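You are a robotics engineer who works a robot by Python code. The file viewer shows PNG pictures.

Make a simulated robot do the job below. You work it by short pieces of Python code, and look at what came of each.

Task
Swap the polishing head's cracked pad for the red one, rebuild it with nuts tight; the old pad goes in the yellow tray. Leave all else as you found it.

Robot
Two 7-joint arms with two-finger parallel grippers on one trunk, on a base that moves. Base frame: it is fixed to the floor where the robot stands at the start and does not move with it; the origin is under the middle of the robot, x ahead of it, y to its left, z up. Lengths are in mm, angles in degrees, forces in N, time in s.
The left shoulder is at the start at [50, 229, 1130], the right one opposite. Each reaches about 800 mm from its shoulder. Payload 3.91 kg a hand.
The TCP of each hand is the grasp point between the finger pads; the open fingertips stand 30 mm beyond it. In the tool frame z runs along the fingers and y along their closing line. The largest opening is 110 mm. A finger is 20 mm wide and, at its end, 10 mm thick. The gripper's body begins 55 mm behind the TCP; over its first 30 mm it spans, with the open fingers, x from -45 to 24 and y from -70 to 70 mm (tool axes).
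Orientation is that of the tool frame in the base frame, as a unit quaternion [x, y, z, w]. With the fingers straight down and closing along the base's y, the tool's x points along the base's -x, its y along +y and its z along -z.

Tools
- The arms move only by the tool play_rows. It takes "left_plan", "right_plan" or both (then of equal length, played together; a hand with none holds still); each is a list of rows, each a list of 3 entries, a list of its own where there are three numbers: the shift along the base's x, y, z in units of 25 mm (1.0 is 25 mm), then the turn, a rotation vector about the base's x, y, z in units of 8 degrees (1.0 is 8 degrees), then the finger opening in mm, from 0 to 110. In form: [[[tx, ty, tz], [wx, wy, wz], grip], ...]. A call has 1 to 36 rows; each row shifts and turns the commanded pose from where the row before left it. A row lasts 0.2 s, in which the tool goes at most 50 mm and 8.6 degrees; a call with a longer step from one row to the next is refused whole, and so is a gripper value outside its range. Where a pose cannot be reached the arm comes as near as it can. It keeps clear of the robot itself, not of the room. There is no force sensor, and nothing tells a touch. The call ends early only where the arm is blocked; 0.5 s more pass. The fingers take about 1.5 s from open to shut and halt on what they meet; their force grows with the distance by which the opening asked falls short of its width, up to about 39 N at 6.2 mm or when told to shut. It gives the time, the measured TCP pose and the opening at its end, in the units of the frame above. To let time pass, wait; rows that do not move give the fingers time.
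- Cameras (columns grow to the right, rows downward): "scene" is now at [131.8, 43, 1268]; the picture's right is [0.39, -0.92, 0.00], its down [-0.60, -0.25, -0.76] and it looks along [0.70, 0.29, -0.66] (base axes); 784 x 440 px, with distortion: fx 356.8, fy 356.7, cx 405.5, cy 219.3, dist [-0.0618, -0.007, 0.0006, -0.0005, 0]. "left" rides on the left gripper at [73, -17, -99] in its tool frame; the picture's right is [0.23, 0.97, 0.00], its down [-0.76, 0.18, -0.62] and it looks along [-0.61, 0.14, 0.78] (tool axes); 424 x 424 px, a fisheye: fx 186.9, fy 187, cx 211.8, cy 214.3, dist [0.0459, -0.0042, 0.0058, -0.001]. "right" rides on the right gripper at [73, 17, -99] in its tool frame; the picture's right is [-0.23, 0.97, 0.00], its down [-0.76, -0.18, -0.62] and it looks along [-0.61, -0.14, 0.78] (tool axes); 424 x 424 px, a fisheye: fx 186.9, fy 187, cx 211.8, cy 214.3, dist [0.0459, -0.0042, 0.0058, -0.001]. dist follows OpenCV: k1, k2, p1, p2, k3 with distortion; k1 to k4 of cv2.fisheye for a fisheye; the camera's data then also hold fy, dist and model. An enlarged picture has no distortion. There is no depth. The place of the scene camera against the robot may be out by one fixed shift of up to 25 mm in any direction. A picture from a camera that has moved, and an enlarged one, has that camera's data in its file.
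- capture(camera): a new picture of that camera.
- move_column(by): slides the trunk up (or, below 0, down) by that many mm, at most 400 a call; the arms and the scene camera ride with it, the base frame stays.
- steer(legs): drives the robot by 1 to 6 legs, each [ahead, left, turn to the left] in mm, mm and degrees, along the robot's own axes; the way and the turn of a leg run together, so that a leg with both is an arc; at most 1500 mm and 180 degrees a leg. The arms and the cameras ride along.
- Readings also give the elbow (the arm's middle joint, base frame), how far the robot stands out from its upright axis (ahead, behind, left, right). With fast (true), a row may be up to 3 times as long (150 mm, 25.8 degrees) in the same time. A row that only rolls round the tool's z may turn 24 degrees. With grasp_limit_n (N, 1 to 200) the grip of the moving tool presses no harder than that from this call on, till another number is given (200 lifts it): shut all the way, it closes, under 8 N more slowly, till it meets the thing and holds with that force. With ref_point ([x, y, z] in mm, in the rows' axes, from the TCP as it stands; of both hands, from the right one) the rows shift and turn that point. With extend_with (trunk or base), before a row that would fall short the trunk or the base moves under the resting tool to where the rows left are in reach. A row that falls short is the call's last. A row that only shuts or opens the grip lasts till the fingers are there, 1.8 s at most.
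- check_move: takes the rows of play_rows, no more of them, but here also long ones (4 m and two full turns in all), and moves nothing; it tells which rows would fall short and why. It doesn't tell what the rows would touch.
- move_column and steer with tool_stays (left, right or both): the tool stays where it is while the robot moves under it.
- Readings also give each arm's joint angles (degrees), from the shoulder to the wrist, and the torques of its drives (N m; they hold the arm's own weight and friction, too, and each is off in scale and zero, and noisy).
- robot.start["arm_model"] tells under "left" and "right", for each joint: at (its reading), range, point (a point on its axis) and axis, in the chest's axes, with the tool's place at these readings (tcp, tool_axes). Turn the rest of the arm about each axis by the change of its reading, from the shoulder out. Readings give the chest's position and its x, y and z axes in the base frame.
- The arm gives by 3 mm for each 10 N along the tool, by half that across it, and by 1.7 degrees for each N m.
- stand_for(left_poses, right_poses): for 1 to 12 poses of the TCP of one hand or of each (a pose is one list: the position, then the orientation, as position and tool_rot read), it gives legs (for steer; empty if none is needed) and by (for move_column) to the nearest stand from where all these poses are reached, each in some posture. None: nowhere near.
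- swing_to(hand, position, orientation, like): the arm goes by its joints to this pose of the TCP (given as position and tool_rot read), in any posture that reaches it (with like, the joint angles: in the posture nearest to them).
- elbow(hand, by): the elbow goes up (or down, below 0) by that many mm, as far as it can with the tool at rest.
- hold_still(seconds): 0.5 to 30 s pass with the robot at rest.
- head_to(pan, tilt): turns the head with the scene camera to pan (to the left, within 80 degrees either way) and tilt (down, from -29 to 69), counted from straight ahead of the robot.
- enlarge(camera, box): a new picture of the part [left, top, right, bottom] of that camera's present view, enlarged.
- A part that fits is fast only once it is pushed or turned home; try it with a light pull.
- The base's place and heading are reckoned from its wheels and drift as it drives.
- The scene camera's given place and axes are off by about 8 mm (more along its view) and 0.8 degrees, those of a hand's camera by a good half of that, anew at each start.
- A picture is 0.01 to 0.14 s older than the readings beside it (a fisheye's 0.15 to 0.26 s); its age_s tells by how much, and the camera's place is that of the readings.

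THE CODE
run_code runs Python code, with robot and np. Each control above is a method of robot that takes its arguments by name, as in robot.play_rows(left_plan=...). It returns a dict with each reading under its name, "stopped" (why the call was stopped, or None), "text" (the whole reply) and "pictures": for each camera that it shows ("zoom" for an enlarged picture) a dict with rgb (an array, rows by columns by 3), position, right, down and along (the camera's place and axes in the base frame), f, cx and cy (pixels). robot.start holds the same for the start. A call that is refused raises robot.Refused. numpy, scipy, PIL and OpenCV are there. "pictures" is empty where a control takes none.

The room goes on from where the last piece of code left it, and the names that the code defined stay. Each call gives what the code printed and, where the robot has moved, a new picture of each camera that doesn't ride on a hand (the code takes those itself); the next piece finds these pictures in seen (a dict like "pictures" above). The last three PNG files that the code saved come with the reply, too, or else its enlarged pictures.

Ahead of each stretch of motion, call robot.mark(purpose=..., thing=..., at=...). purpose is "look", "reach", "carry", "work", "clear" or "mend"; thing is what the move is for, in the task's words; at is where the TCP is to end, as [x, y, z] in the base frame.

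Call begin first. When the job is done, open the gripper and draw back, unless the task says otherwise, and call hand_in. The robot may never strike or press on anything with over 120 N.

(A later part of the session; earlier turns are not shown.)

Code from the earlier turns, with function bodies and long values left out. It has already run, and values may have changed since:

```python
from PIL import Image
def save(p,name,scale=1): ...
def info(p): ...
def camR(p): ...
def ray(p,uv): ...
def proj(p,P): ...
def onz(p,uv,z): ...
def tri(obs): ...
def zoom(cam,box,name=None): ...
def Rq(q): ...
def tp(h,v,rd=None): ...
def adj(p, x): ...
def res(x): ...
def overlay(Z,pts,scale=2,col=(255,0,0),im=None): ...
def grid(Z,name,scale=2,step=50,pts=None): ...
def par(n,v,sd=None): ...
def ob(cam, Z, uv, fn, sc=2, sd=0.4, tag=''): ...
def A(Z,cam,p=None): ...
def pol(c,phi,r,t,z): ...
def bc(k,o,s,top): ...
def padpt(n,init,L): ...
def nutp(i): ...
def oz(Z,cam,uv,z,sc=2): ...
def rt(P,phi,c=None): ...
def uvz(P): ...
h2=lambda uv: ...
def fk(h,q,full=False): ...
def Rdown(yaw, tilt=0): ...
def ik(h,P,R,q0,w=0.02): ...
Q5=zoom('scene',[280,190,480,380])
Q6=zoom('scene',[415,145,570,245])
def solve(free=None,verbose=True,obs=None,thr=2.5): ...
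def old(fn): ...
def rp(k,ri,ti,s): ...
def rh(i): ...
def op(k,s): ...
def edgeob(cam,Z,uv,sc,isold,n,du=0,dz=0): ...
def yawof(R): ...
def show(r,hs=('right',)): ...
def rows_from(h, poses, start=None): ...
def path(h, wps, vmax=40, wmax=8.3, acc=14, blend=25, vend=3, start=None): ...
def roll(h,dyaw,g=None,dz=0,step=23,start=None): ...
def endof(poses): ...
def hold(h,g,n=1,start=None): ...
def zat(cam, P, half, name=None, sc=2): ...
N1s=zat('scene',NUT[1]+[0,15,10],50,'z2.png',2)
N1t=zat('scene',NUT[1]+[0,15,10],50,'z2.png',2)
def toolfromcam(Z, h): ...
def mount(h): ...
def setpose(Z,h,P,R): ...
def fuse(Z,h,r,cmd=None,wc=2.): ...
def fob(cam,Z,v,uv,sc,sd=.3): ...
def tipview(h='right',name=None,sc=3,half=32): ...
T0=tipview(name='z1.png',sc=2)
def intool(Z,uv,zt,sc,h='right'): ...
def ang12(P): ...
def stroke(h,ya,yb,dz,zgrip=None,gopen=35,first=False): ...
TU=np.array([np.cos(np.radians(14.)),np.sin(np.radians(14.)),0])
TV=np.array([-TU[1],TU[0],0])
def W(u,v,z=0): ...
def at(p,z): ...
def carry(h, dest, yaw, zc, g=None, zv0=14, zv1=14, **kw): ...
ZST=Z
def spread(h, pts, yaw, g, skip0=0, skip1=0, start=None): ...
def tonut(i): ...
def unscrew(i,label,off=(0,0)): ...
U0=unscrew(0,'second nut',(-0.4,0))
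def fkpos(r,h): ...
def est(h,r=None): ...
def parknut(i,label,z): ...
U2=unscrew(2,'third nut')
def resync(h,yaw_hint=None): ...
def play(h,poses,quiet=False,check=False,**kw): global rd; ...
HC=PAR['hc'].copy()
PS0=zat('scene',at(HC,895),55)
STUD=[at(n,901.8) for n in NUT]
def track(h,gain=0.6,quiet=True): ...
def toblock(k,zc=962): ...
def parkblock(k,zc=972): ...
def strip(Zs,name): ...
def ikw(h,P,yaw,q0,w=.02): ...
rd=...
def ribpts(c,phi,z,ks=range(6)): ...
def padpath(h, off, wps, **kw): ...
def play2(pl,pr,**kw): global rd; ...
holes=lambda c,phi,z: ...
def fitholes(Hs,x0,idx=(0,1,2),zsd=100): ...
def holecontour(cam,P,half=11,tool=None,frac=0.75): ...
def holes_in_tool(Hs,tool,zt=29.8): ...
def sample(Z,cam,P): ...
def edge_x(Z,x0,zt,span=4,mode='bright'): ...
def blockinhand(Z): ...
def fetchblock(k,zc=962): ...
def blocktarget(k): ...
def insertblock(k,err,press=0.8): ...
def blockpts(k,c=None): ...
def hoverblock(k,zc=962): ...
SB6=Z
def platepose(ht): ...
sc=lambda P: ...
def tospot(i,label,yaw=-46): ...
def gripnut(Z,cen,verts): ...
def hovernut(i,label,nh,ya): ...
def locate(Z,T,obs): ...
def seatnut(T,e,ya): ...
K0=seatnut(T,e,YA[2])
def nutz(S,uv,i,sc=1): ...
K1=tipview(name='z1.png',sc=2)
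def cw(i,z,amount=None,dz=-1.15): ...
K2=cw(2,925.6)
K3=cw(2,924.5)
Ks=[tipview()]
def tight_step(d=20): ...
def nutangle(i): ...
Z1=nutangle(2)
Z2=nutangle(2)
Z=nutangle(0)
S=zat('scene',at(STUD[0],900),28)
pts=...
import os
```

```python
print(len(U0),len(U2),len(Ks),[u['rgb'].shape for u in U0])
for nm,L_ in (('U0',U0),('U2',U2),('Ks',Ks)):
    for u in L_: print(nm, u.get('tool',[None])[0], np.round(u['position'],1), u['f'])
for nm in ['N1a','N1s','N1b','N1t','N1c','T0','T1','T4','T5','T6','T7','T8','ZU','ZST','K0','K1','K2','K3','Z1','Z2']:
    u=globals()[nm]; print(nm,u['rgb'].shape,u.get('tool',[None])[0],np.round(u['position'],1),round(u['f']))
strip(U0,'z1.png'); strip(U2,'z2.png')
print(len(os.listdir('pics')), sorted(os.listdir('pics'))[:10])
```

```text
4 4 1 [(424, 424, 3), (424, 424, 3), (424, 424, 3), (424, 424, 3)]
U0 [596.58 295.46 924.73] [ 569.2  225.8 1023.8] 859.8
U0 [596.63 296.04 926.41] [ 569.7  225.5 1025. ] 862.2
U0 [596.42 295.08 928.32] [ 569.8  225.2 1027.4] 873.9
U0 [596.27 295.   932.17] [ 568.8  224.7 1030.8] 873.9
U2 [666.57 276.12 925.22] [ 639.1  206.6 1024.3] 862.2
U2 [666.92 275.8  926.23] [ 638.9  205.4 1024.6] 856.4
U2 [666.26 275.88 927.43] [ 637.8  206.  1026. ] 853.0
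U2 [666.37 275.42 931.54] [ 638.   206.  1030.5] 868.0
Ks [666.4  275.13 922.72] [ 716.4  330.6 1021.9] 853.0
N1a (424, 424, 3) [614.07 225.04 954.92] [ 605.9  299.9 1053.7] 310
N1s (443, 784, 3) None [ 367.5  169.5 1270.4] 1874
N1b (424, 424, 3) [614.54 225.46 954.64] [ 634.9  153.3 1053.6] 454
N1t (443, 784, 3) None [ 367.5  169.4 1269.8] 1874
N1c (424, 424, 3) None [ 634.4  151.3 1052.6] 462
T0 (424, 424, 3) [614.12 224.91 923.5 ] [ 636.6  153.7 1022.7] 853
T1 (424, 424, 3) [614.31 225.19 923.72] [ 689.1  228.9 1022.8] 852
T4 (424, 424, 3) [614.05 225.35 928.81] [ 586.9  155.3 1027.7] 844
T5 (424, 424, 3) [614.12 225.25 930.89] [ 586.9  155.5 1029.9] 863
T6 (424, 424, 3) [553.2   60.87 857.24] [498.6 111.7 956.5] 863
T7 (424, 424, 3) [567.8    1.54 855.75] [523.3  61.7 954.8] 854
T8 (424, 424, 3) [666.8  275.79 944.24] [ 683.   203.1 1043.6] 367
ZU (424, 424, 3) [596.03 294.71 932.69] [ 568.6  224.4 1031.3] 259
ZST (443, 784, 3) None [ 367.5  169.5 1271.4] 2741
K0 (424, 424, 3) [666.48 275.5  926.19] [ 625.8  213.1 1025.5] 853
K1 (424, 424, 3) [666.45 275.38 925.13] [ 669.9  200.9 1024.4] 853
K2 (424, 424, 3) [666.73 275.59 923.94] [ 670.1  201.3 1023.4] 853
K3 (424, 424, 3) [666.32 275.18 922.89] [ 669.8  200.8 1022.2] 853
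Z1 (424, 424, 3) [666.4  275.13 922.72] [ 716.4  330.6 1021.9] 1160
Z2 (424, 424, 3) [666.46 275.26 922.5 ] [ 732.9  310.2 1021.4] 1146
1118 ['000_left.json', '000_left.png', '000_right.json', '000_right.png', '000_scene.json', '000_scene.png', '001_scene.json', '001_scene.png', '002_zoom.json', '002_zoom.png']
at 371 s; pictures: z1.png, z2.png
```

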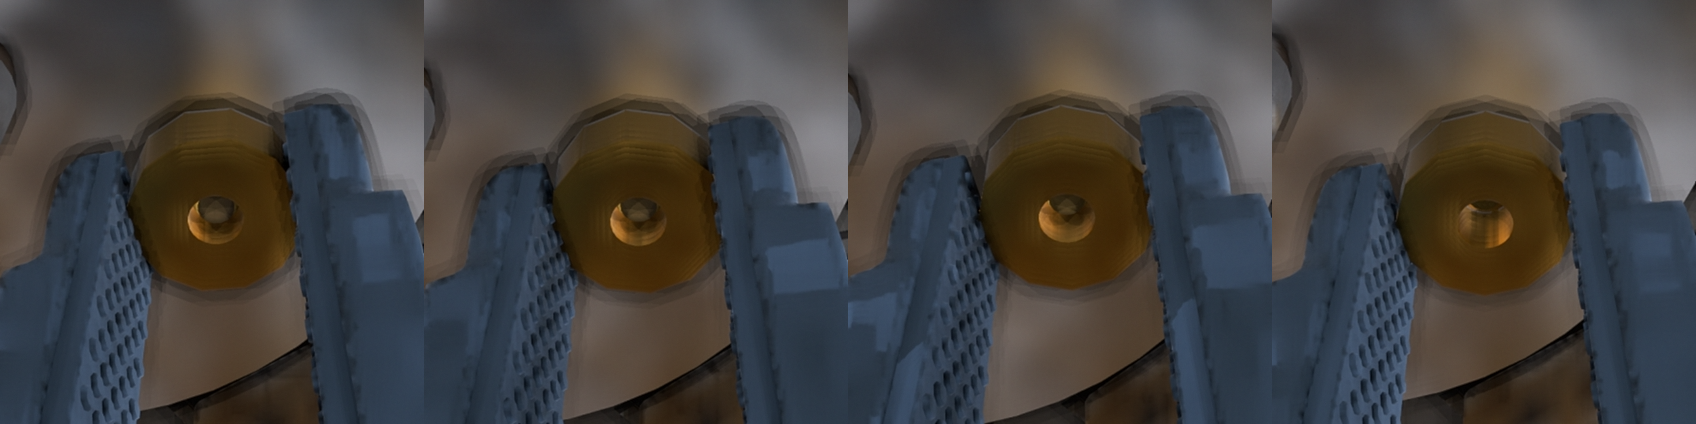

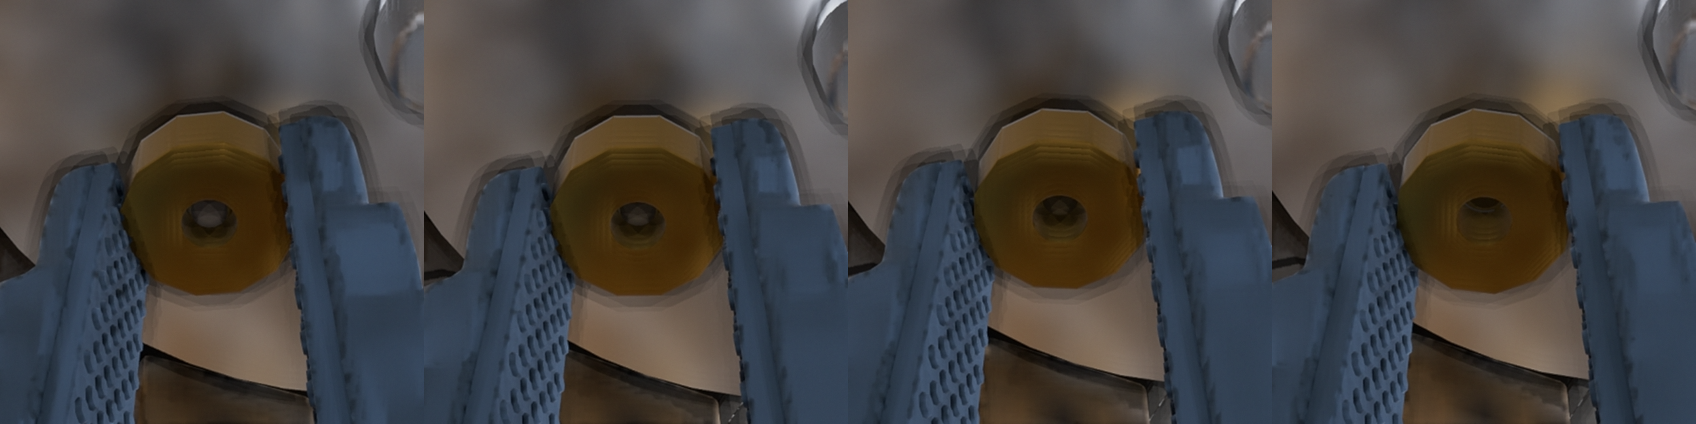

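```python
def rect(Zp,cam,C,half,z=None,n=700):
    # picture resampled on the horizontal plane through C, table axes up/right
    t=np.linspace(half,-half,n); G=np.array(C)[None,None]+t[:,None,None]*np.array(TU)+t[None,:,None]*np.array(TV)
    return np.clip(sample(Zp,cam,G),0,255).astype(np.uint8)
def cross(im):
    im=im.copy(); n=im.shape[0]; im[n//2,:]=(0,255,0); im[:,n//2]=(0,255,0); return im
Snow=zat('scene',at(HC,900),62)
for nm in ['N1s','N1t','ZH','ZA','Q5','Q6','Q7','Q8']:
    u=globals()[nm]; print(nm,u['rgb'].shape,np.round(u['position'],1),round(u['f']))
ims=[np.hstack([cross(rect(Zp,'scene',at(STUD[i],904.8),26,n=520)) for i in (0,1,2)]) for Zp in (N1s,N1t,Snow)]
Image.fromarray(np.vstack(ims)).save('z1.png')
grid(T0,'z2.png',2)
```

```text
N1s (443, 784, 3) [ 367.5  169.5 1270.4] 1874
N1t (443, 784, 3) [ 367.5  169.4 1269.8] 1874
ZH (443, 784, 3) [ 131.8   43.  1268. ] 1306
ZA (443, 784, 3) [ 131.8   43.  1268. ] 1803
Q5 (443, 784, 3) [ 367.5  169.4 1270. ] 816
Q6 (443, 784, 3) [ 367.5  169.4 1270. ] 1555
Q7 (443, 784, 3) [ 367.5  169.4 1270. ] 1583
Q8 (443, 784, 3) [ 367.5  169.4 1270. ] 1329
at 371 s; pictures: z1.png, z2.png
```

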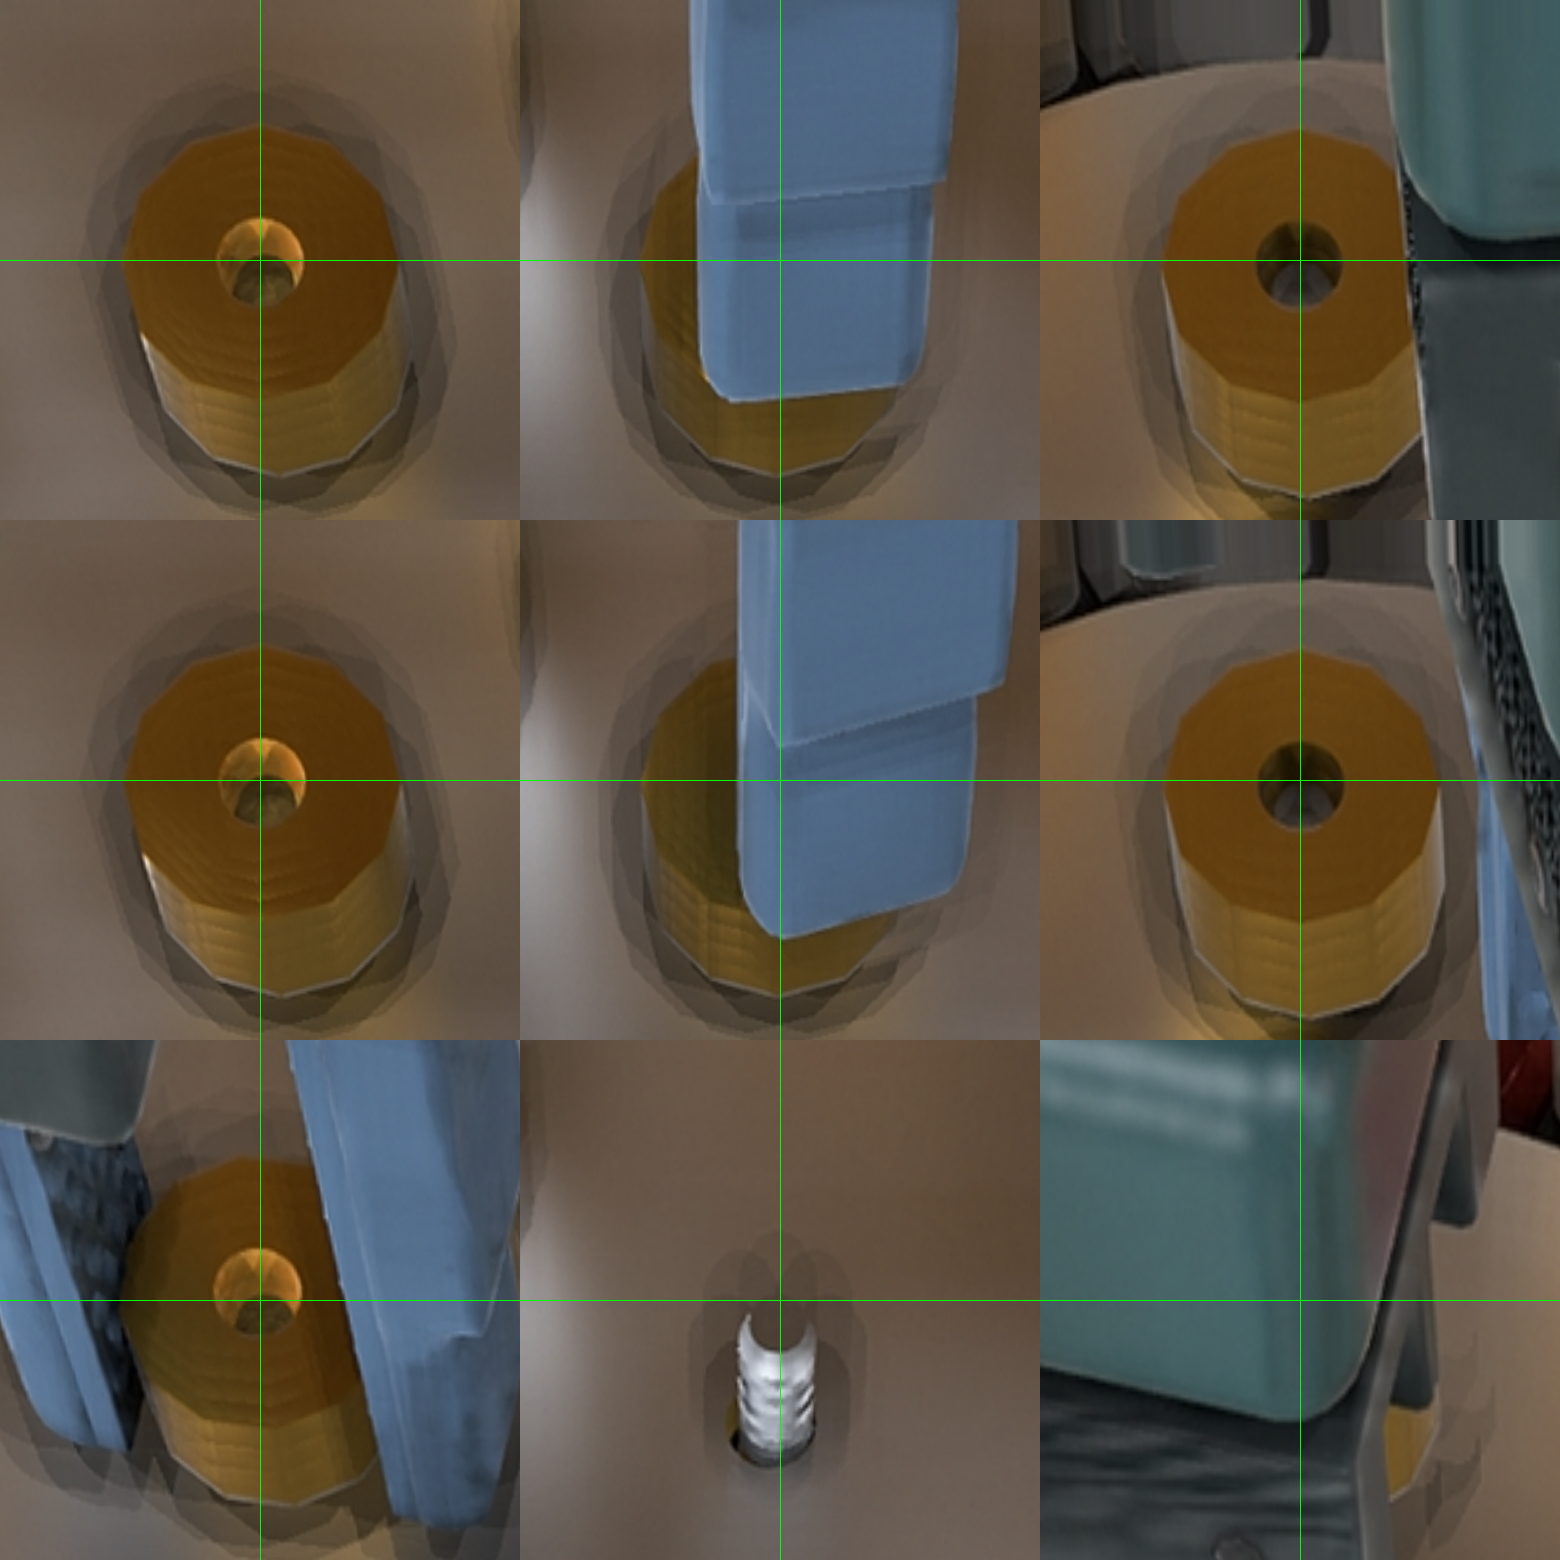

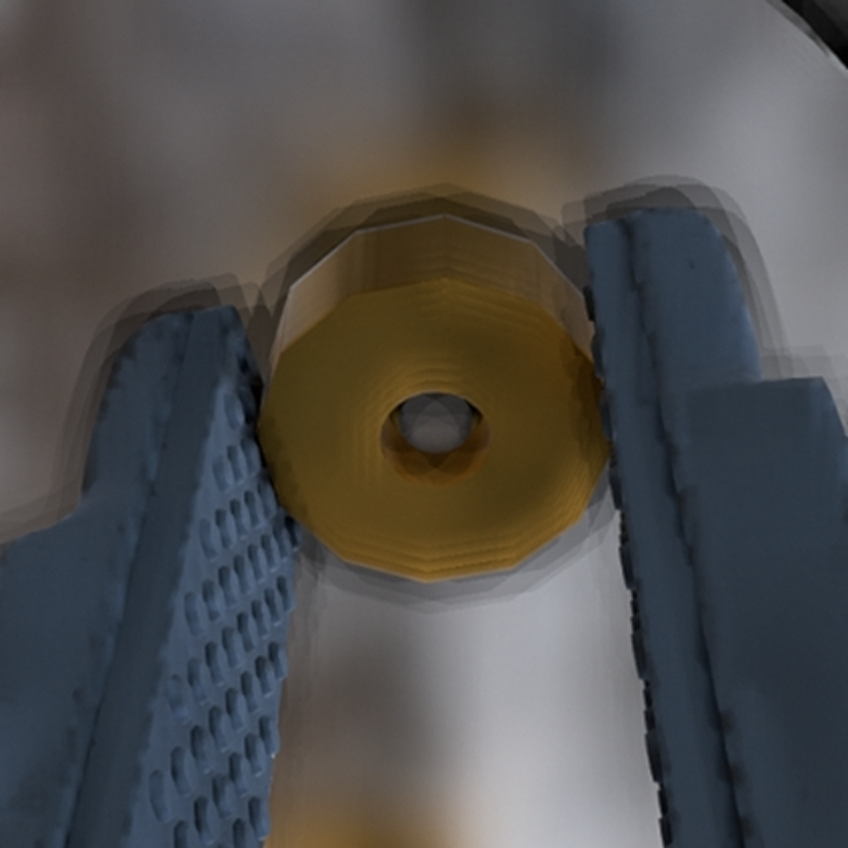

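```python
Sbig=zat('scene',at(HC,885),100)
a=rect(Q6,'scene',at(HC,888.8),110,n=880); b=rect(Sbig,'scene',at(HC,888.8),110,n=880)
def circ(im,r,half):
    im=im.copy(); n=im.shape[0]
    for t in np.radians(np.arange(0,360,3)):
        im[int(round(n/2-.5+r/half*n/2*np.sin(t))),int(round(n/2-.5+r/half*n/2*np.cos(t)))]=(0,255,0)
    return im
Image.fromarray(np.hstack([circ(a,75,110),circ(b,75,110)])).save('z1.png')
grid(Q6,'z2.png',2); grid(Sbig,'z3.png',2)
```

```text
at 371 s; pictures: z1.png, z2.png, z3.png
```

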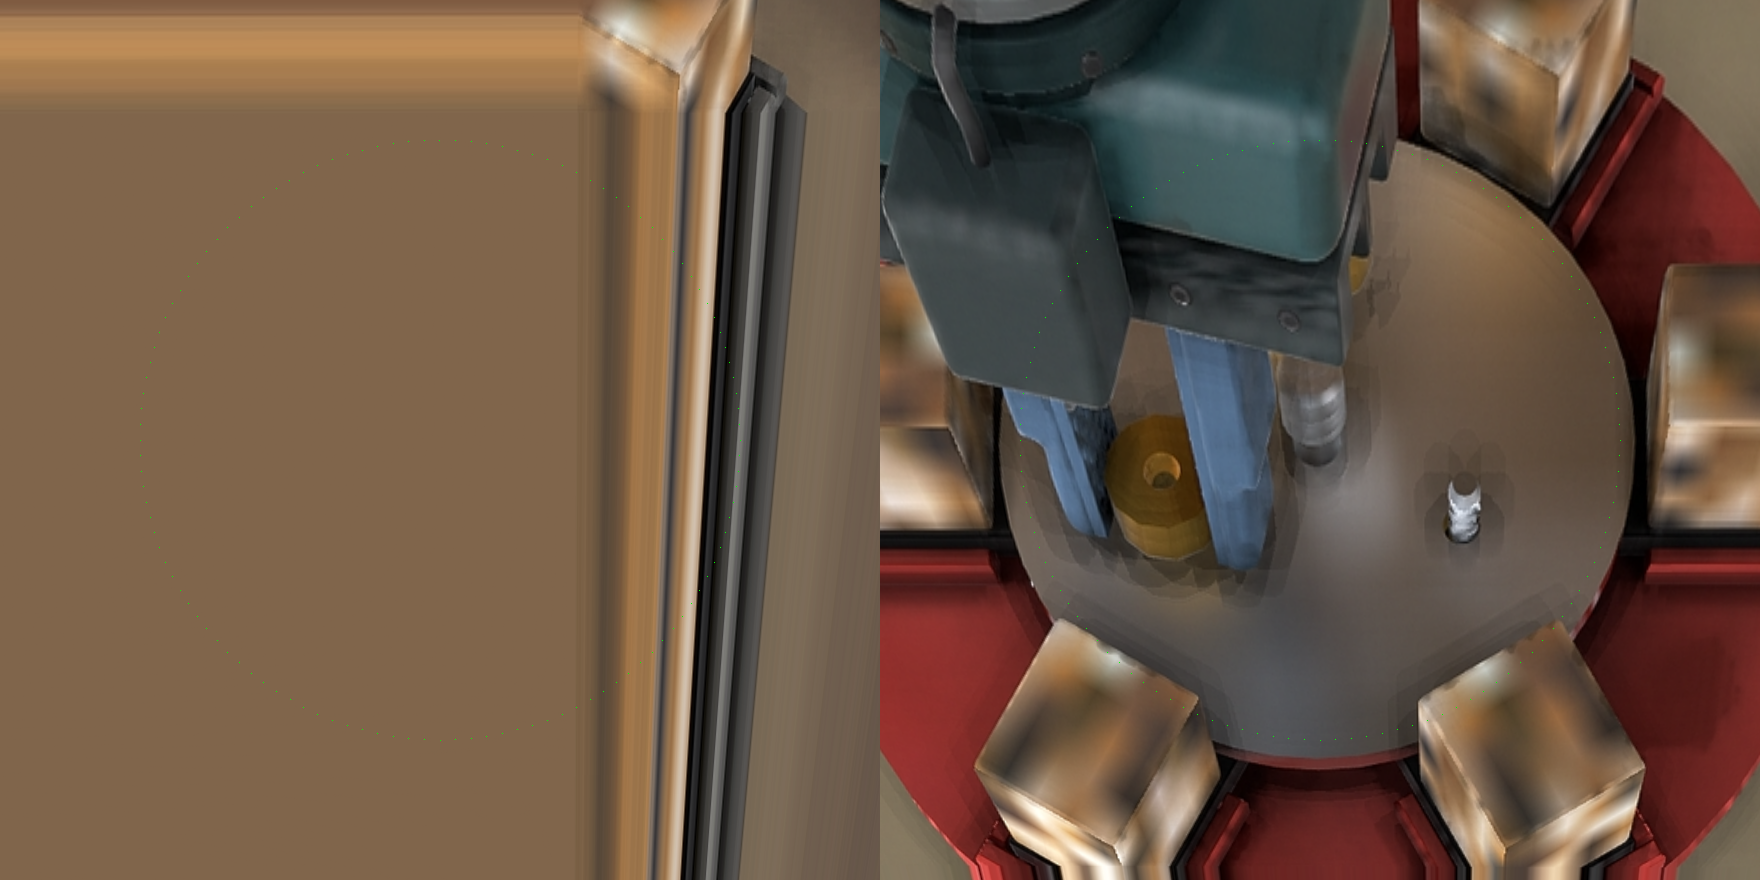

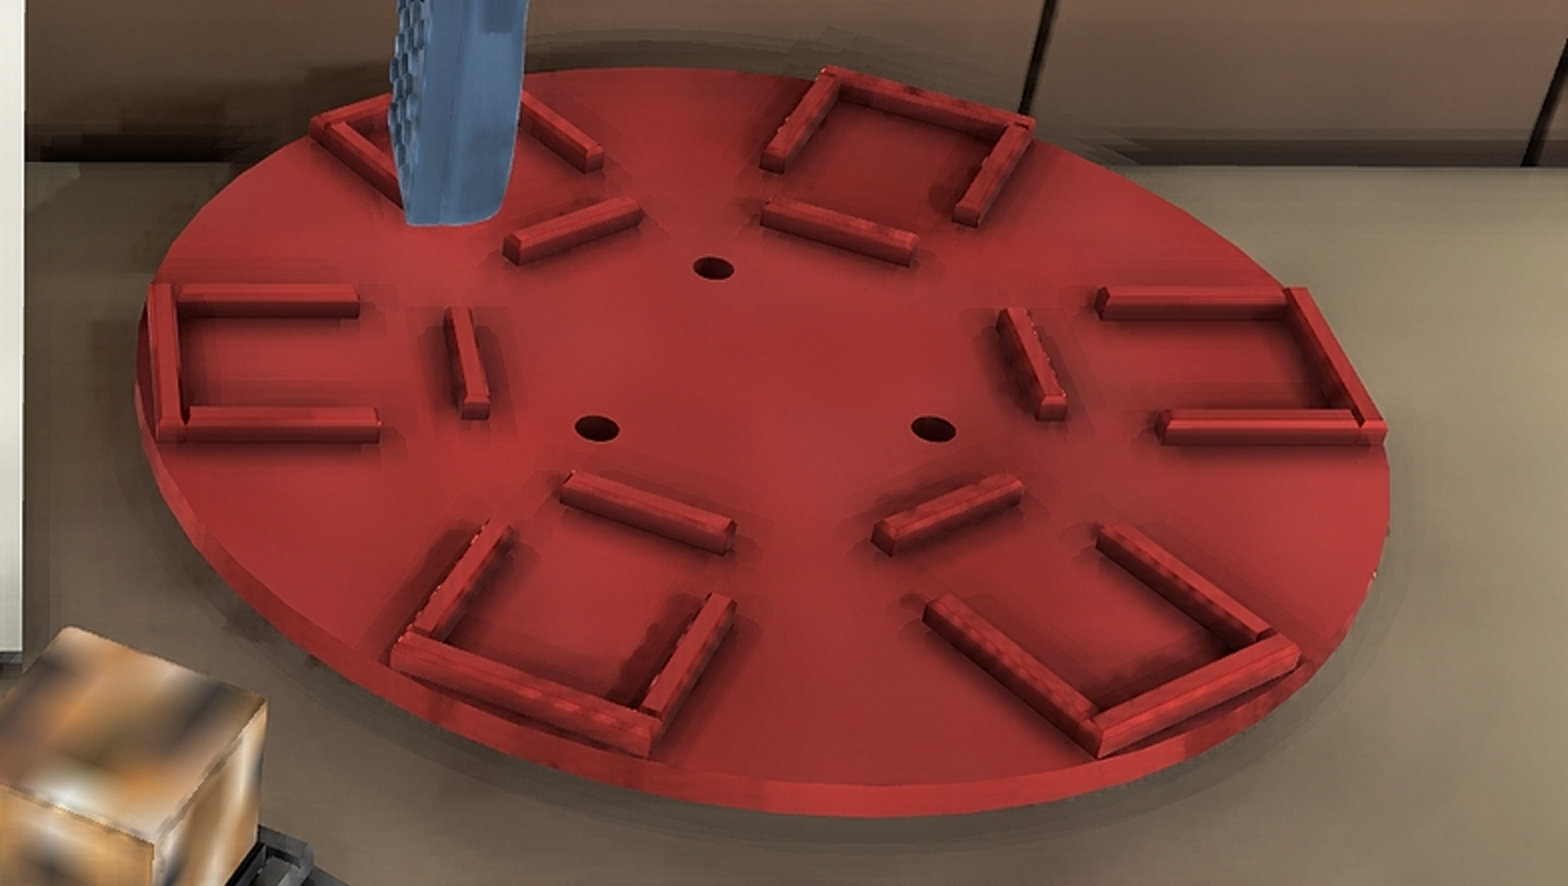

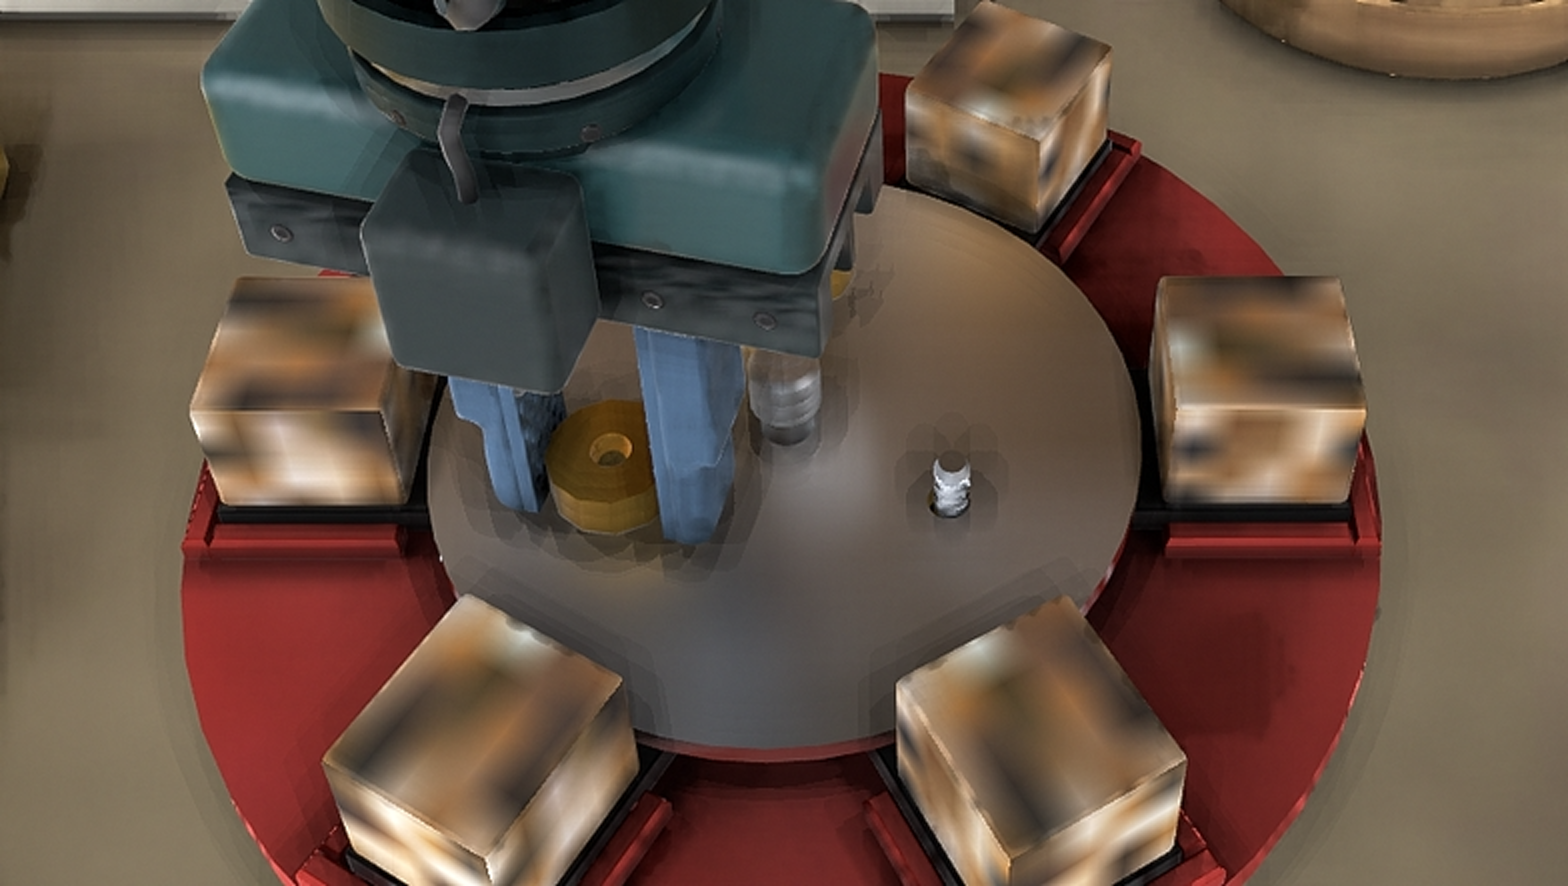

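```python
a=rect(Q5,'scene',at(HC,888.8),100,n=800); b=rect(Sbig,'scene',at(HC,888.8),100,n=800); c=rect(N1s,'scene',at(HC,888.8),100,n=800)
Image.fromarray(np.vstack([np.hstack([circ(a,79,100),circ(b,79,100)]),np.hstack([circ(c,79,100),circ(rect(Snow,'scene',at(HC,888.8),100,n=800),79,100)])])).save('z1.png')
import json
fs=sorted([f for f in os.listdir('pics') if f.endswith('zoom.json')],key=lambda f:int(f.split('_')[0]))
for f in fs[-32:]:
    j=json.load(open('pics/'+f)); print(f,{k:(np.round(v,1).tolist() if k in('position','f','t','time') else v) for k,v in j.items() if k in('position','f','t','time')})
```

```text
618_zoom.json {'position': [733.2, 310.7, 1019.8], 'f': 848.5}
620_zoom.json {'position': [733.2, 310.7, 1019.8], 'f': 1146.0}
622_zoom.json {'position': [367.2, 169.5, 1271.1], 'f': 4186.7}
625_zoom.json {'position': [733.2, 310.7, 1019.8], 'f': 1146.0}
628_zoom.json {'position': [739.6, 285.2, 1020.1], 'f': 841.8}
630_zoom.json {'position': [739.6, 285.2, 1020.1], 'f': 1141.9}
637_zoom.json {'position': [529.3, 64.4, 971.6], 'f': 1074.9}
642_zoom.json {'position': [521.7, 59.2, 952.2], 'f': 844.0}
648_zoom.json {'position': [566.0, 226.4, 1041.4], 'f': 388.7}
650_zoom.json {'position': [367.5, 169.4, 1268.7], 'f': 1944.0}
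655_zoom.json {'position': [567.3, 224.4, 1035.5], 'f': 912.5}
657_zoom.json {'position': [366.4, 168.6, 1269.0], 'f': 2763.9}
660_zoom.json {'position': [567.3, 224.4, 1035.5], 'f': 344.2}
662_zoom.json {'position': [366.4, 168.6, 1269.0], 'f': 3455.9}
664_zoom.json {'position': [567.3, 224.4, 1035.5], 'f': 1398.7}
668_zoom.json {'position': [567.8, 227.2, 1037.9], 'f': 341.3}
670_zoom.json {'position': [367.6, 169.5, 1268.6], 'f': 3447.3}
676_zoom.json {'position': [568.0, 226.4, 1024.5], 'f': 859.8}
678_zoom.json {'position': [367.5, 169.5, 1268.7], 'f': 3447.3}
683_zoom.json {'position': [613.7, 222.3, 1023.0], 'f': 864.5}
685_zoom.json {'position': [367.3, 169.4, 1268.7], 'f': 3447.3}
689_zoom.json {'position': [614.7, 223.3, 1021.9], 'f': 853.0}
692_zoom.json {'position': [612.6, 223.2, 1020.8], 'f': 853.0}
694_zoom.json {'position': [612.6, 223.2, 1020.8], 'f': 1160.5}
698_zoom.json {'position': [659.5, 336.7, 1021.0], 'f': 1158.4}
702_zoom.json {'position': [670.5, 299.3, 1021.7], 'f': 857.6}
704_zoom.json {'position': [670.5, 299.3, 1021.7], 'f': 1162.6}
708_zoom.json {'position': [670.5, 279.8, 1019.6], 'f': 851.9}
710_zoom.json {'position': [670.5, 279.8, 1019.6], 'f': 1148.0}
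713_zoom.json {'position': [367.5, 169.5, 1273.6], 'f': 3447.3}
715_zoom.json {'position': [367.5, 169.5, 1273.6], 'f': 1606.7}
717_zoom.json {'position': [367.5, 169.5, 1273.6], 'f': 1009.1}
at 371 s; pictures: z1.png
```

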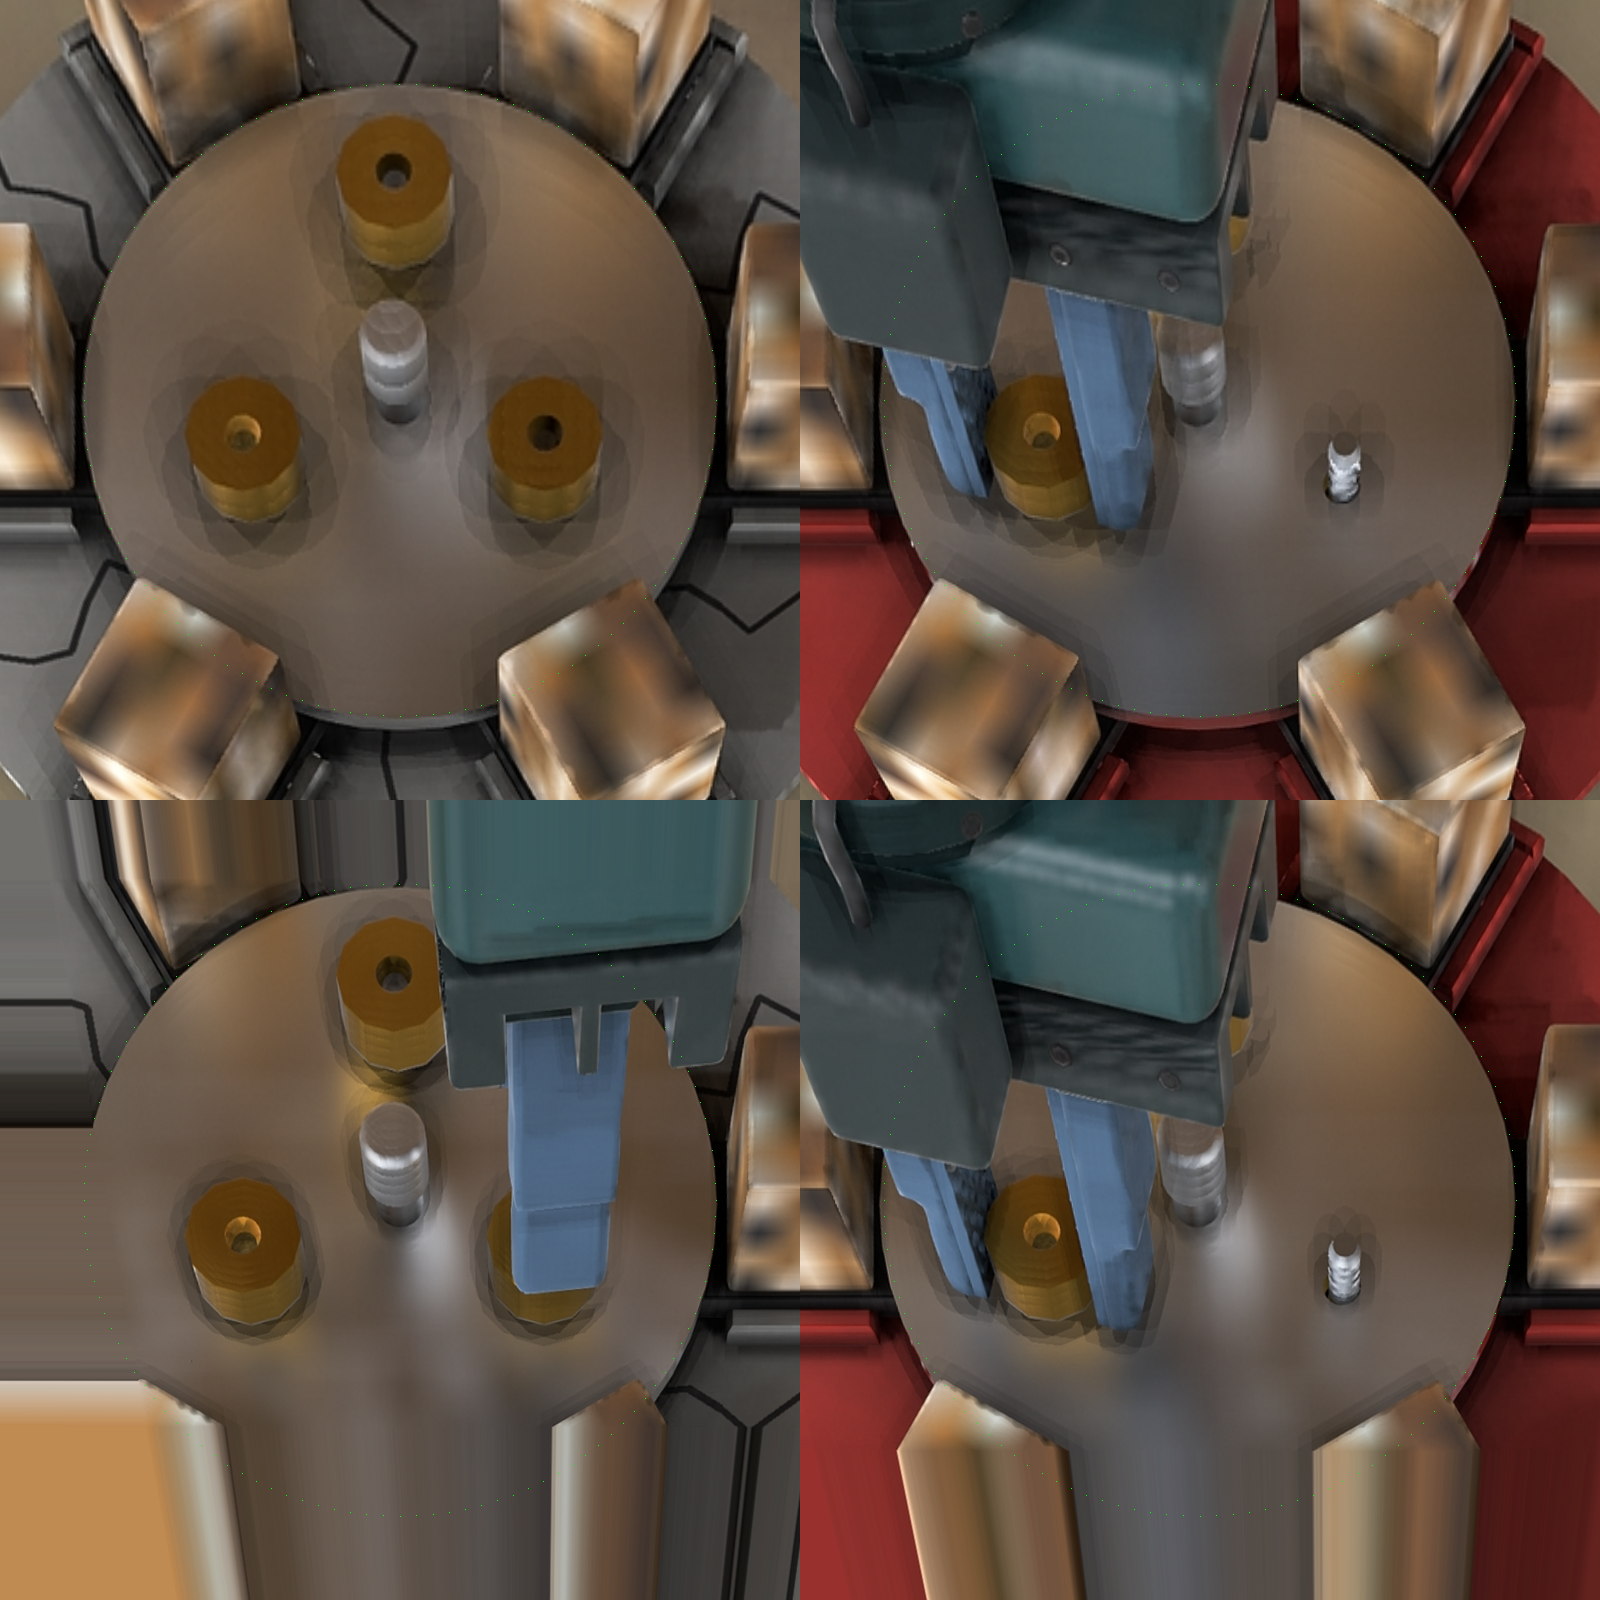

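```python
def loadz(n):
    j=json.load(open('pics/%d_zoom.json'%n)); j={k:(np.array(v) if isinstance(v,list) else v) for k,v in j.items()}
    j['rgb']=np.array(Image.open('pics/%d_zoom.png'%n).convert('RGB')); return j
def holecrop(Zp,zt=19.,half=7,n=300):
    Zp=dict(Zp); Pc,Rc=toolfromcam(Zp,'right'); Zp=setpose(Zp,'right',Pc,Rc); P,R=Zp['tool']
    t=np.linspace(-half,half,n); G=np.stack(np.broadcast_arrays(-t[:,None]-0.6,t[None,:],zt),-1)
    im=sample(Zp,'right',P+G@R.T).astype(float); im=255*np.clip((im-im.min())/(np.percentile(im,99.5)-im.min()),0,1)**0.6
    return im.astype(np.uint8)
row1=[holecrop(z) for z in (K0,K1,K2,K3,Z1,Z2)]
row2=[holecrop(loadz(n)) for n in (676,683,689,694,698,710)]
row3=[holecrop(z) for z in (U0[2],U0[1],U0[0],T0,U2[1],U2[0])]
Image.fromarray(np.vstack([np.hstack(r) for r in (row1,row2,row3)])).save('z1.png')
```

```text
at 371 s; pictures: z1.png
```

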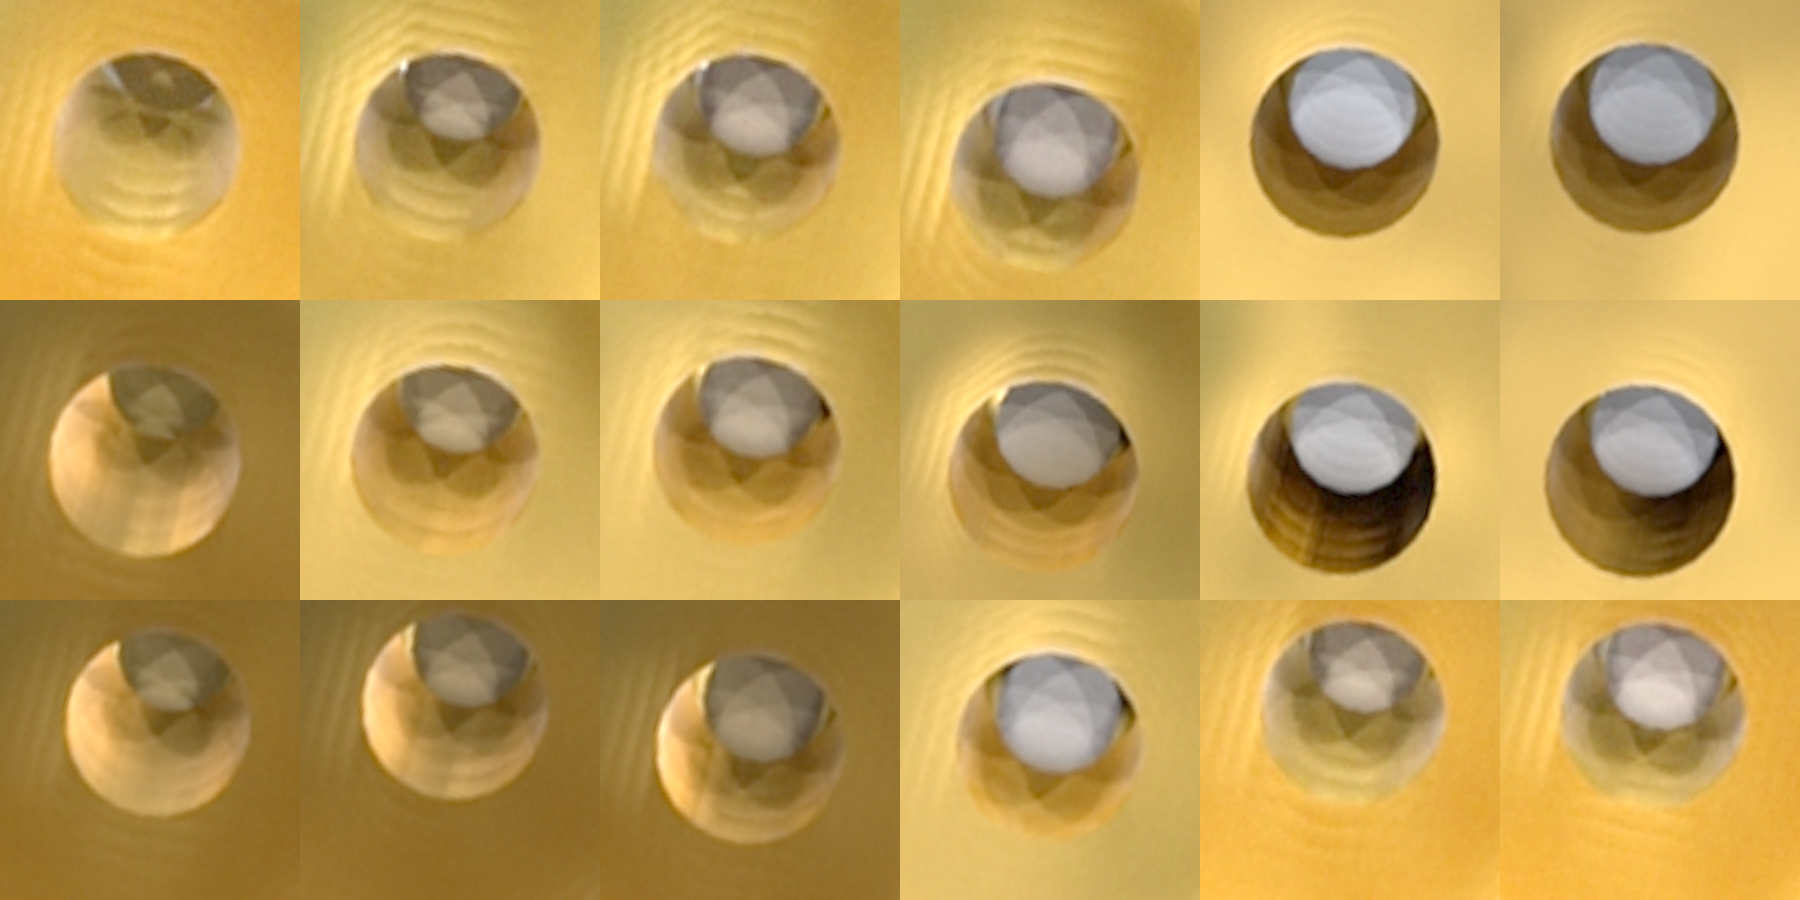

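```python
ZL=zat('left',at(STUD[0],895),65); grid(ZL,'z1.png',3)
Zr=zat('right',at(HC,889),110); fuse(Zr,'right',rd,None); grid(Zr,'z2.png',3)
S1_=zat('scene',at(STUD[1],895),22)
ims=[cross(rect(Zp,'scene',at(STUD[i],888.8),16,n=480)) for Zp,i in ((ZST,1),(ZST,0),(S1_,1))]
ims2=[cross(rect(Zp,'scene',at(STUD[i],888.8),16,n=480)) for Zp,i in ((PS0,1),(SB6,1),(loadz(650),1))]
Image.fromarray(np.vstack([np.hstack(ims),np.hstack(ims2)])).save('z3.png')
```

```text
at 371 s; pictures: z1.png, z2.png, z3.png
```

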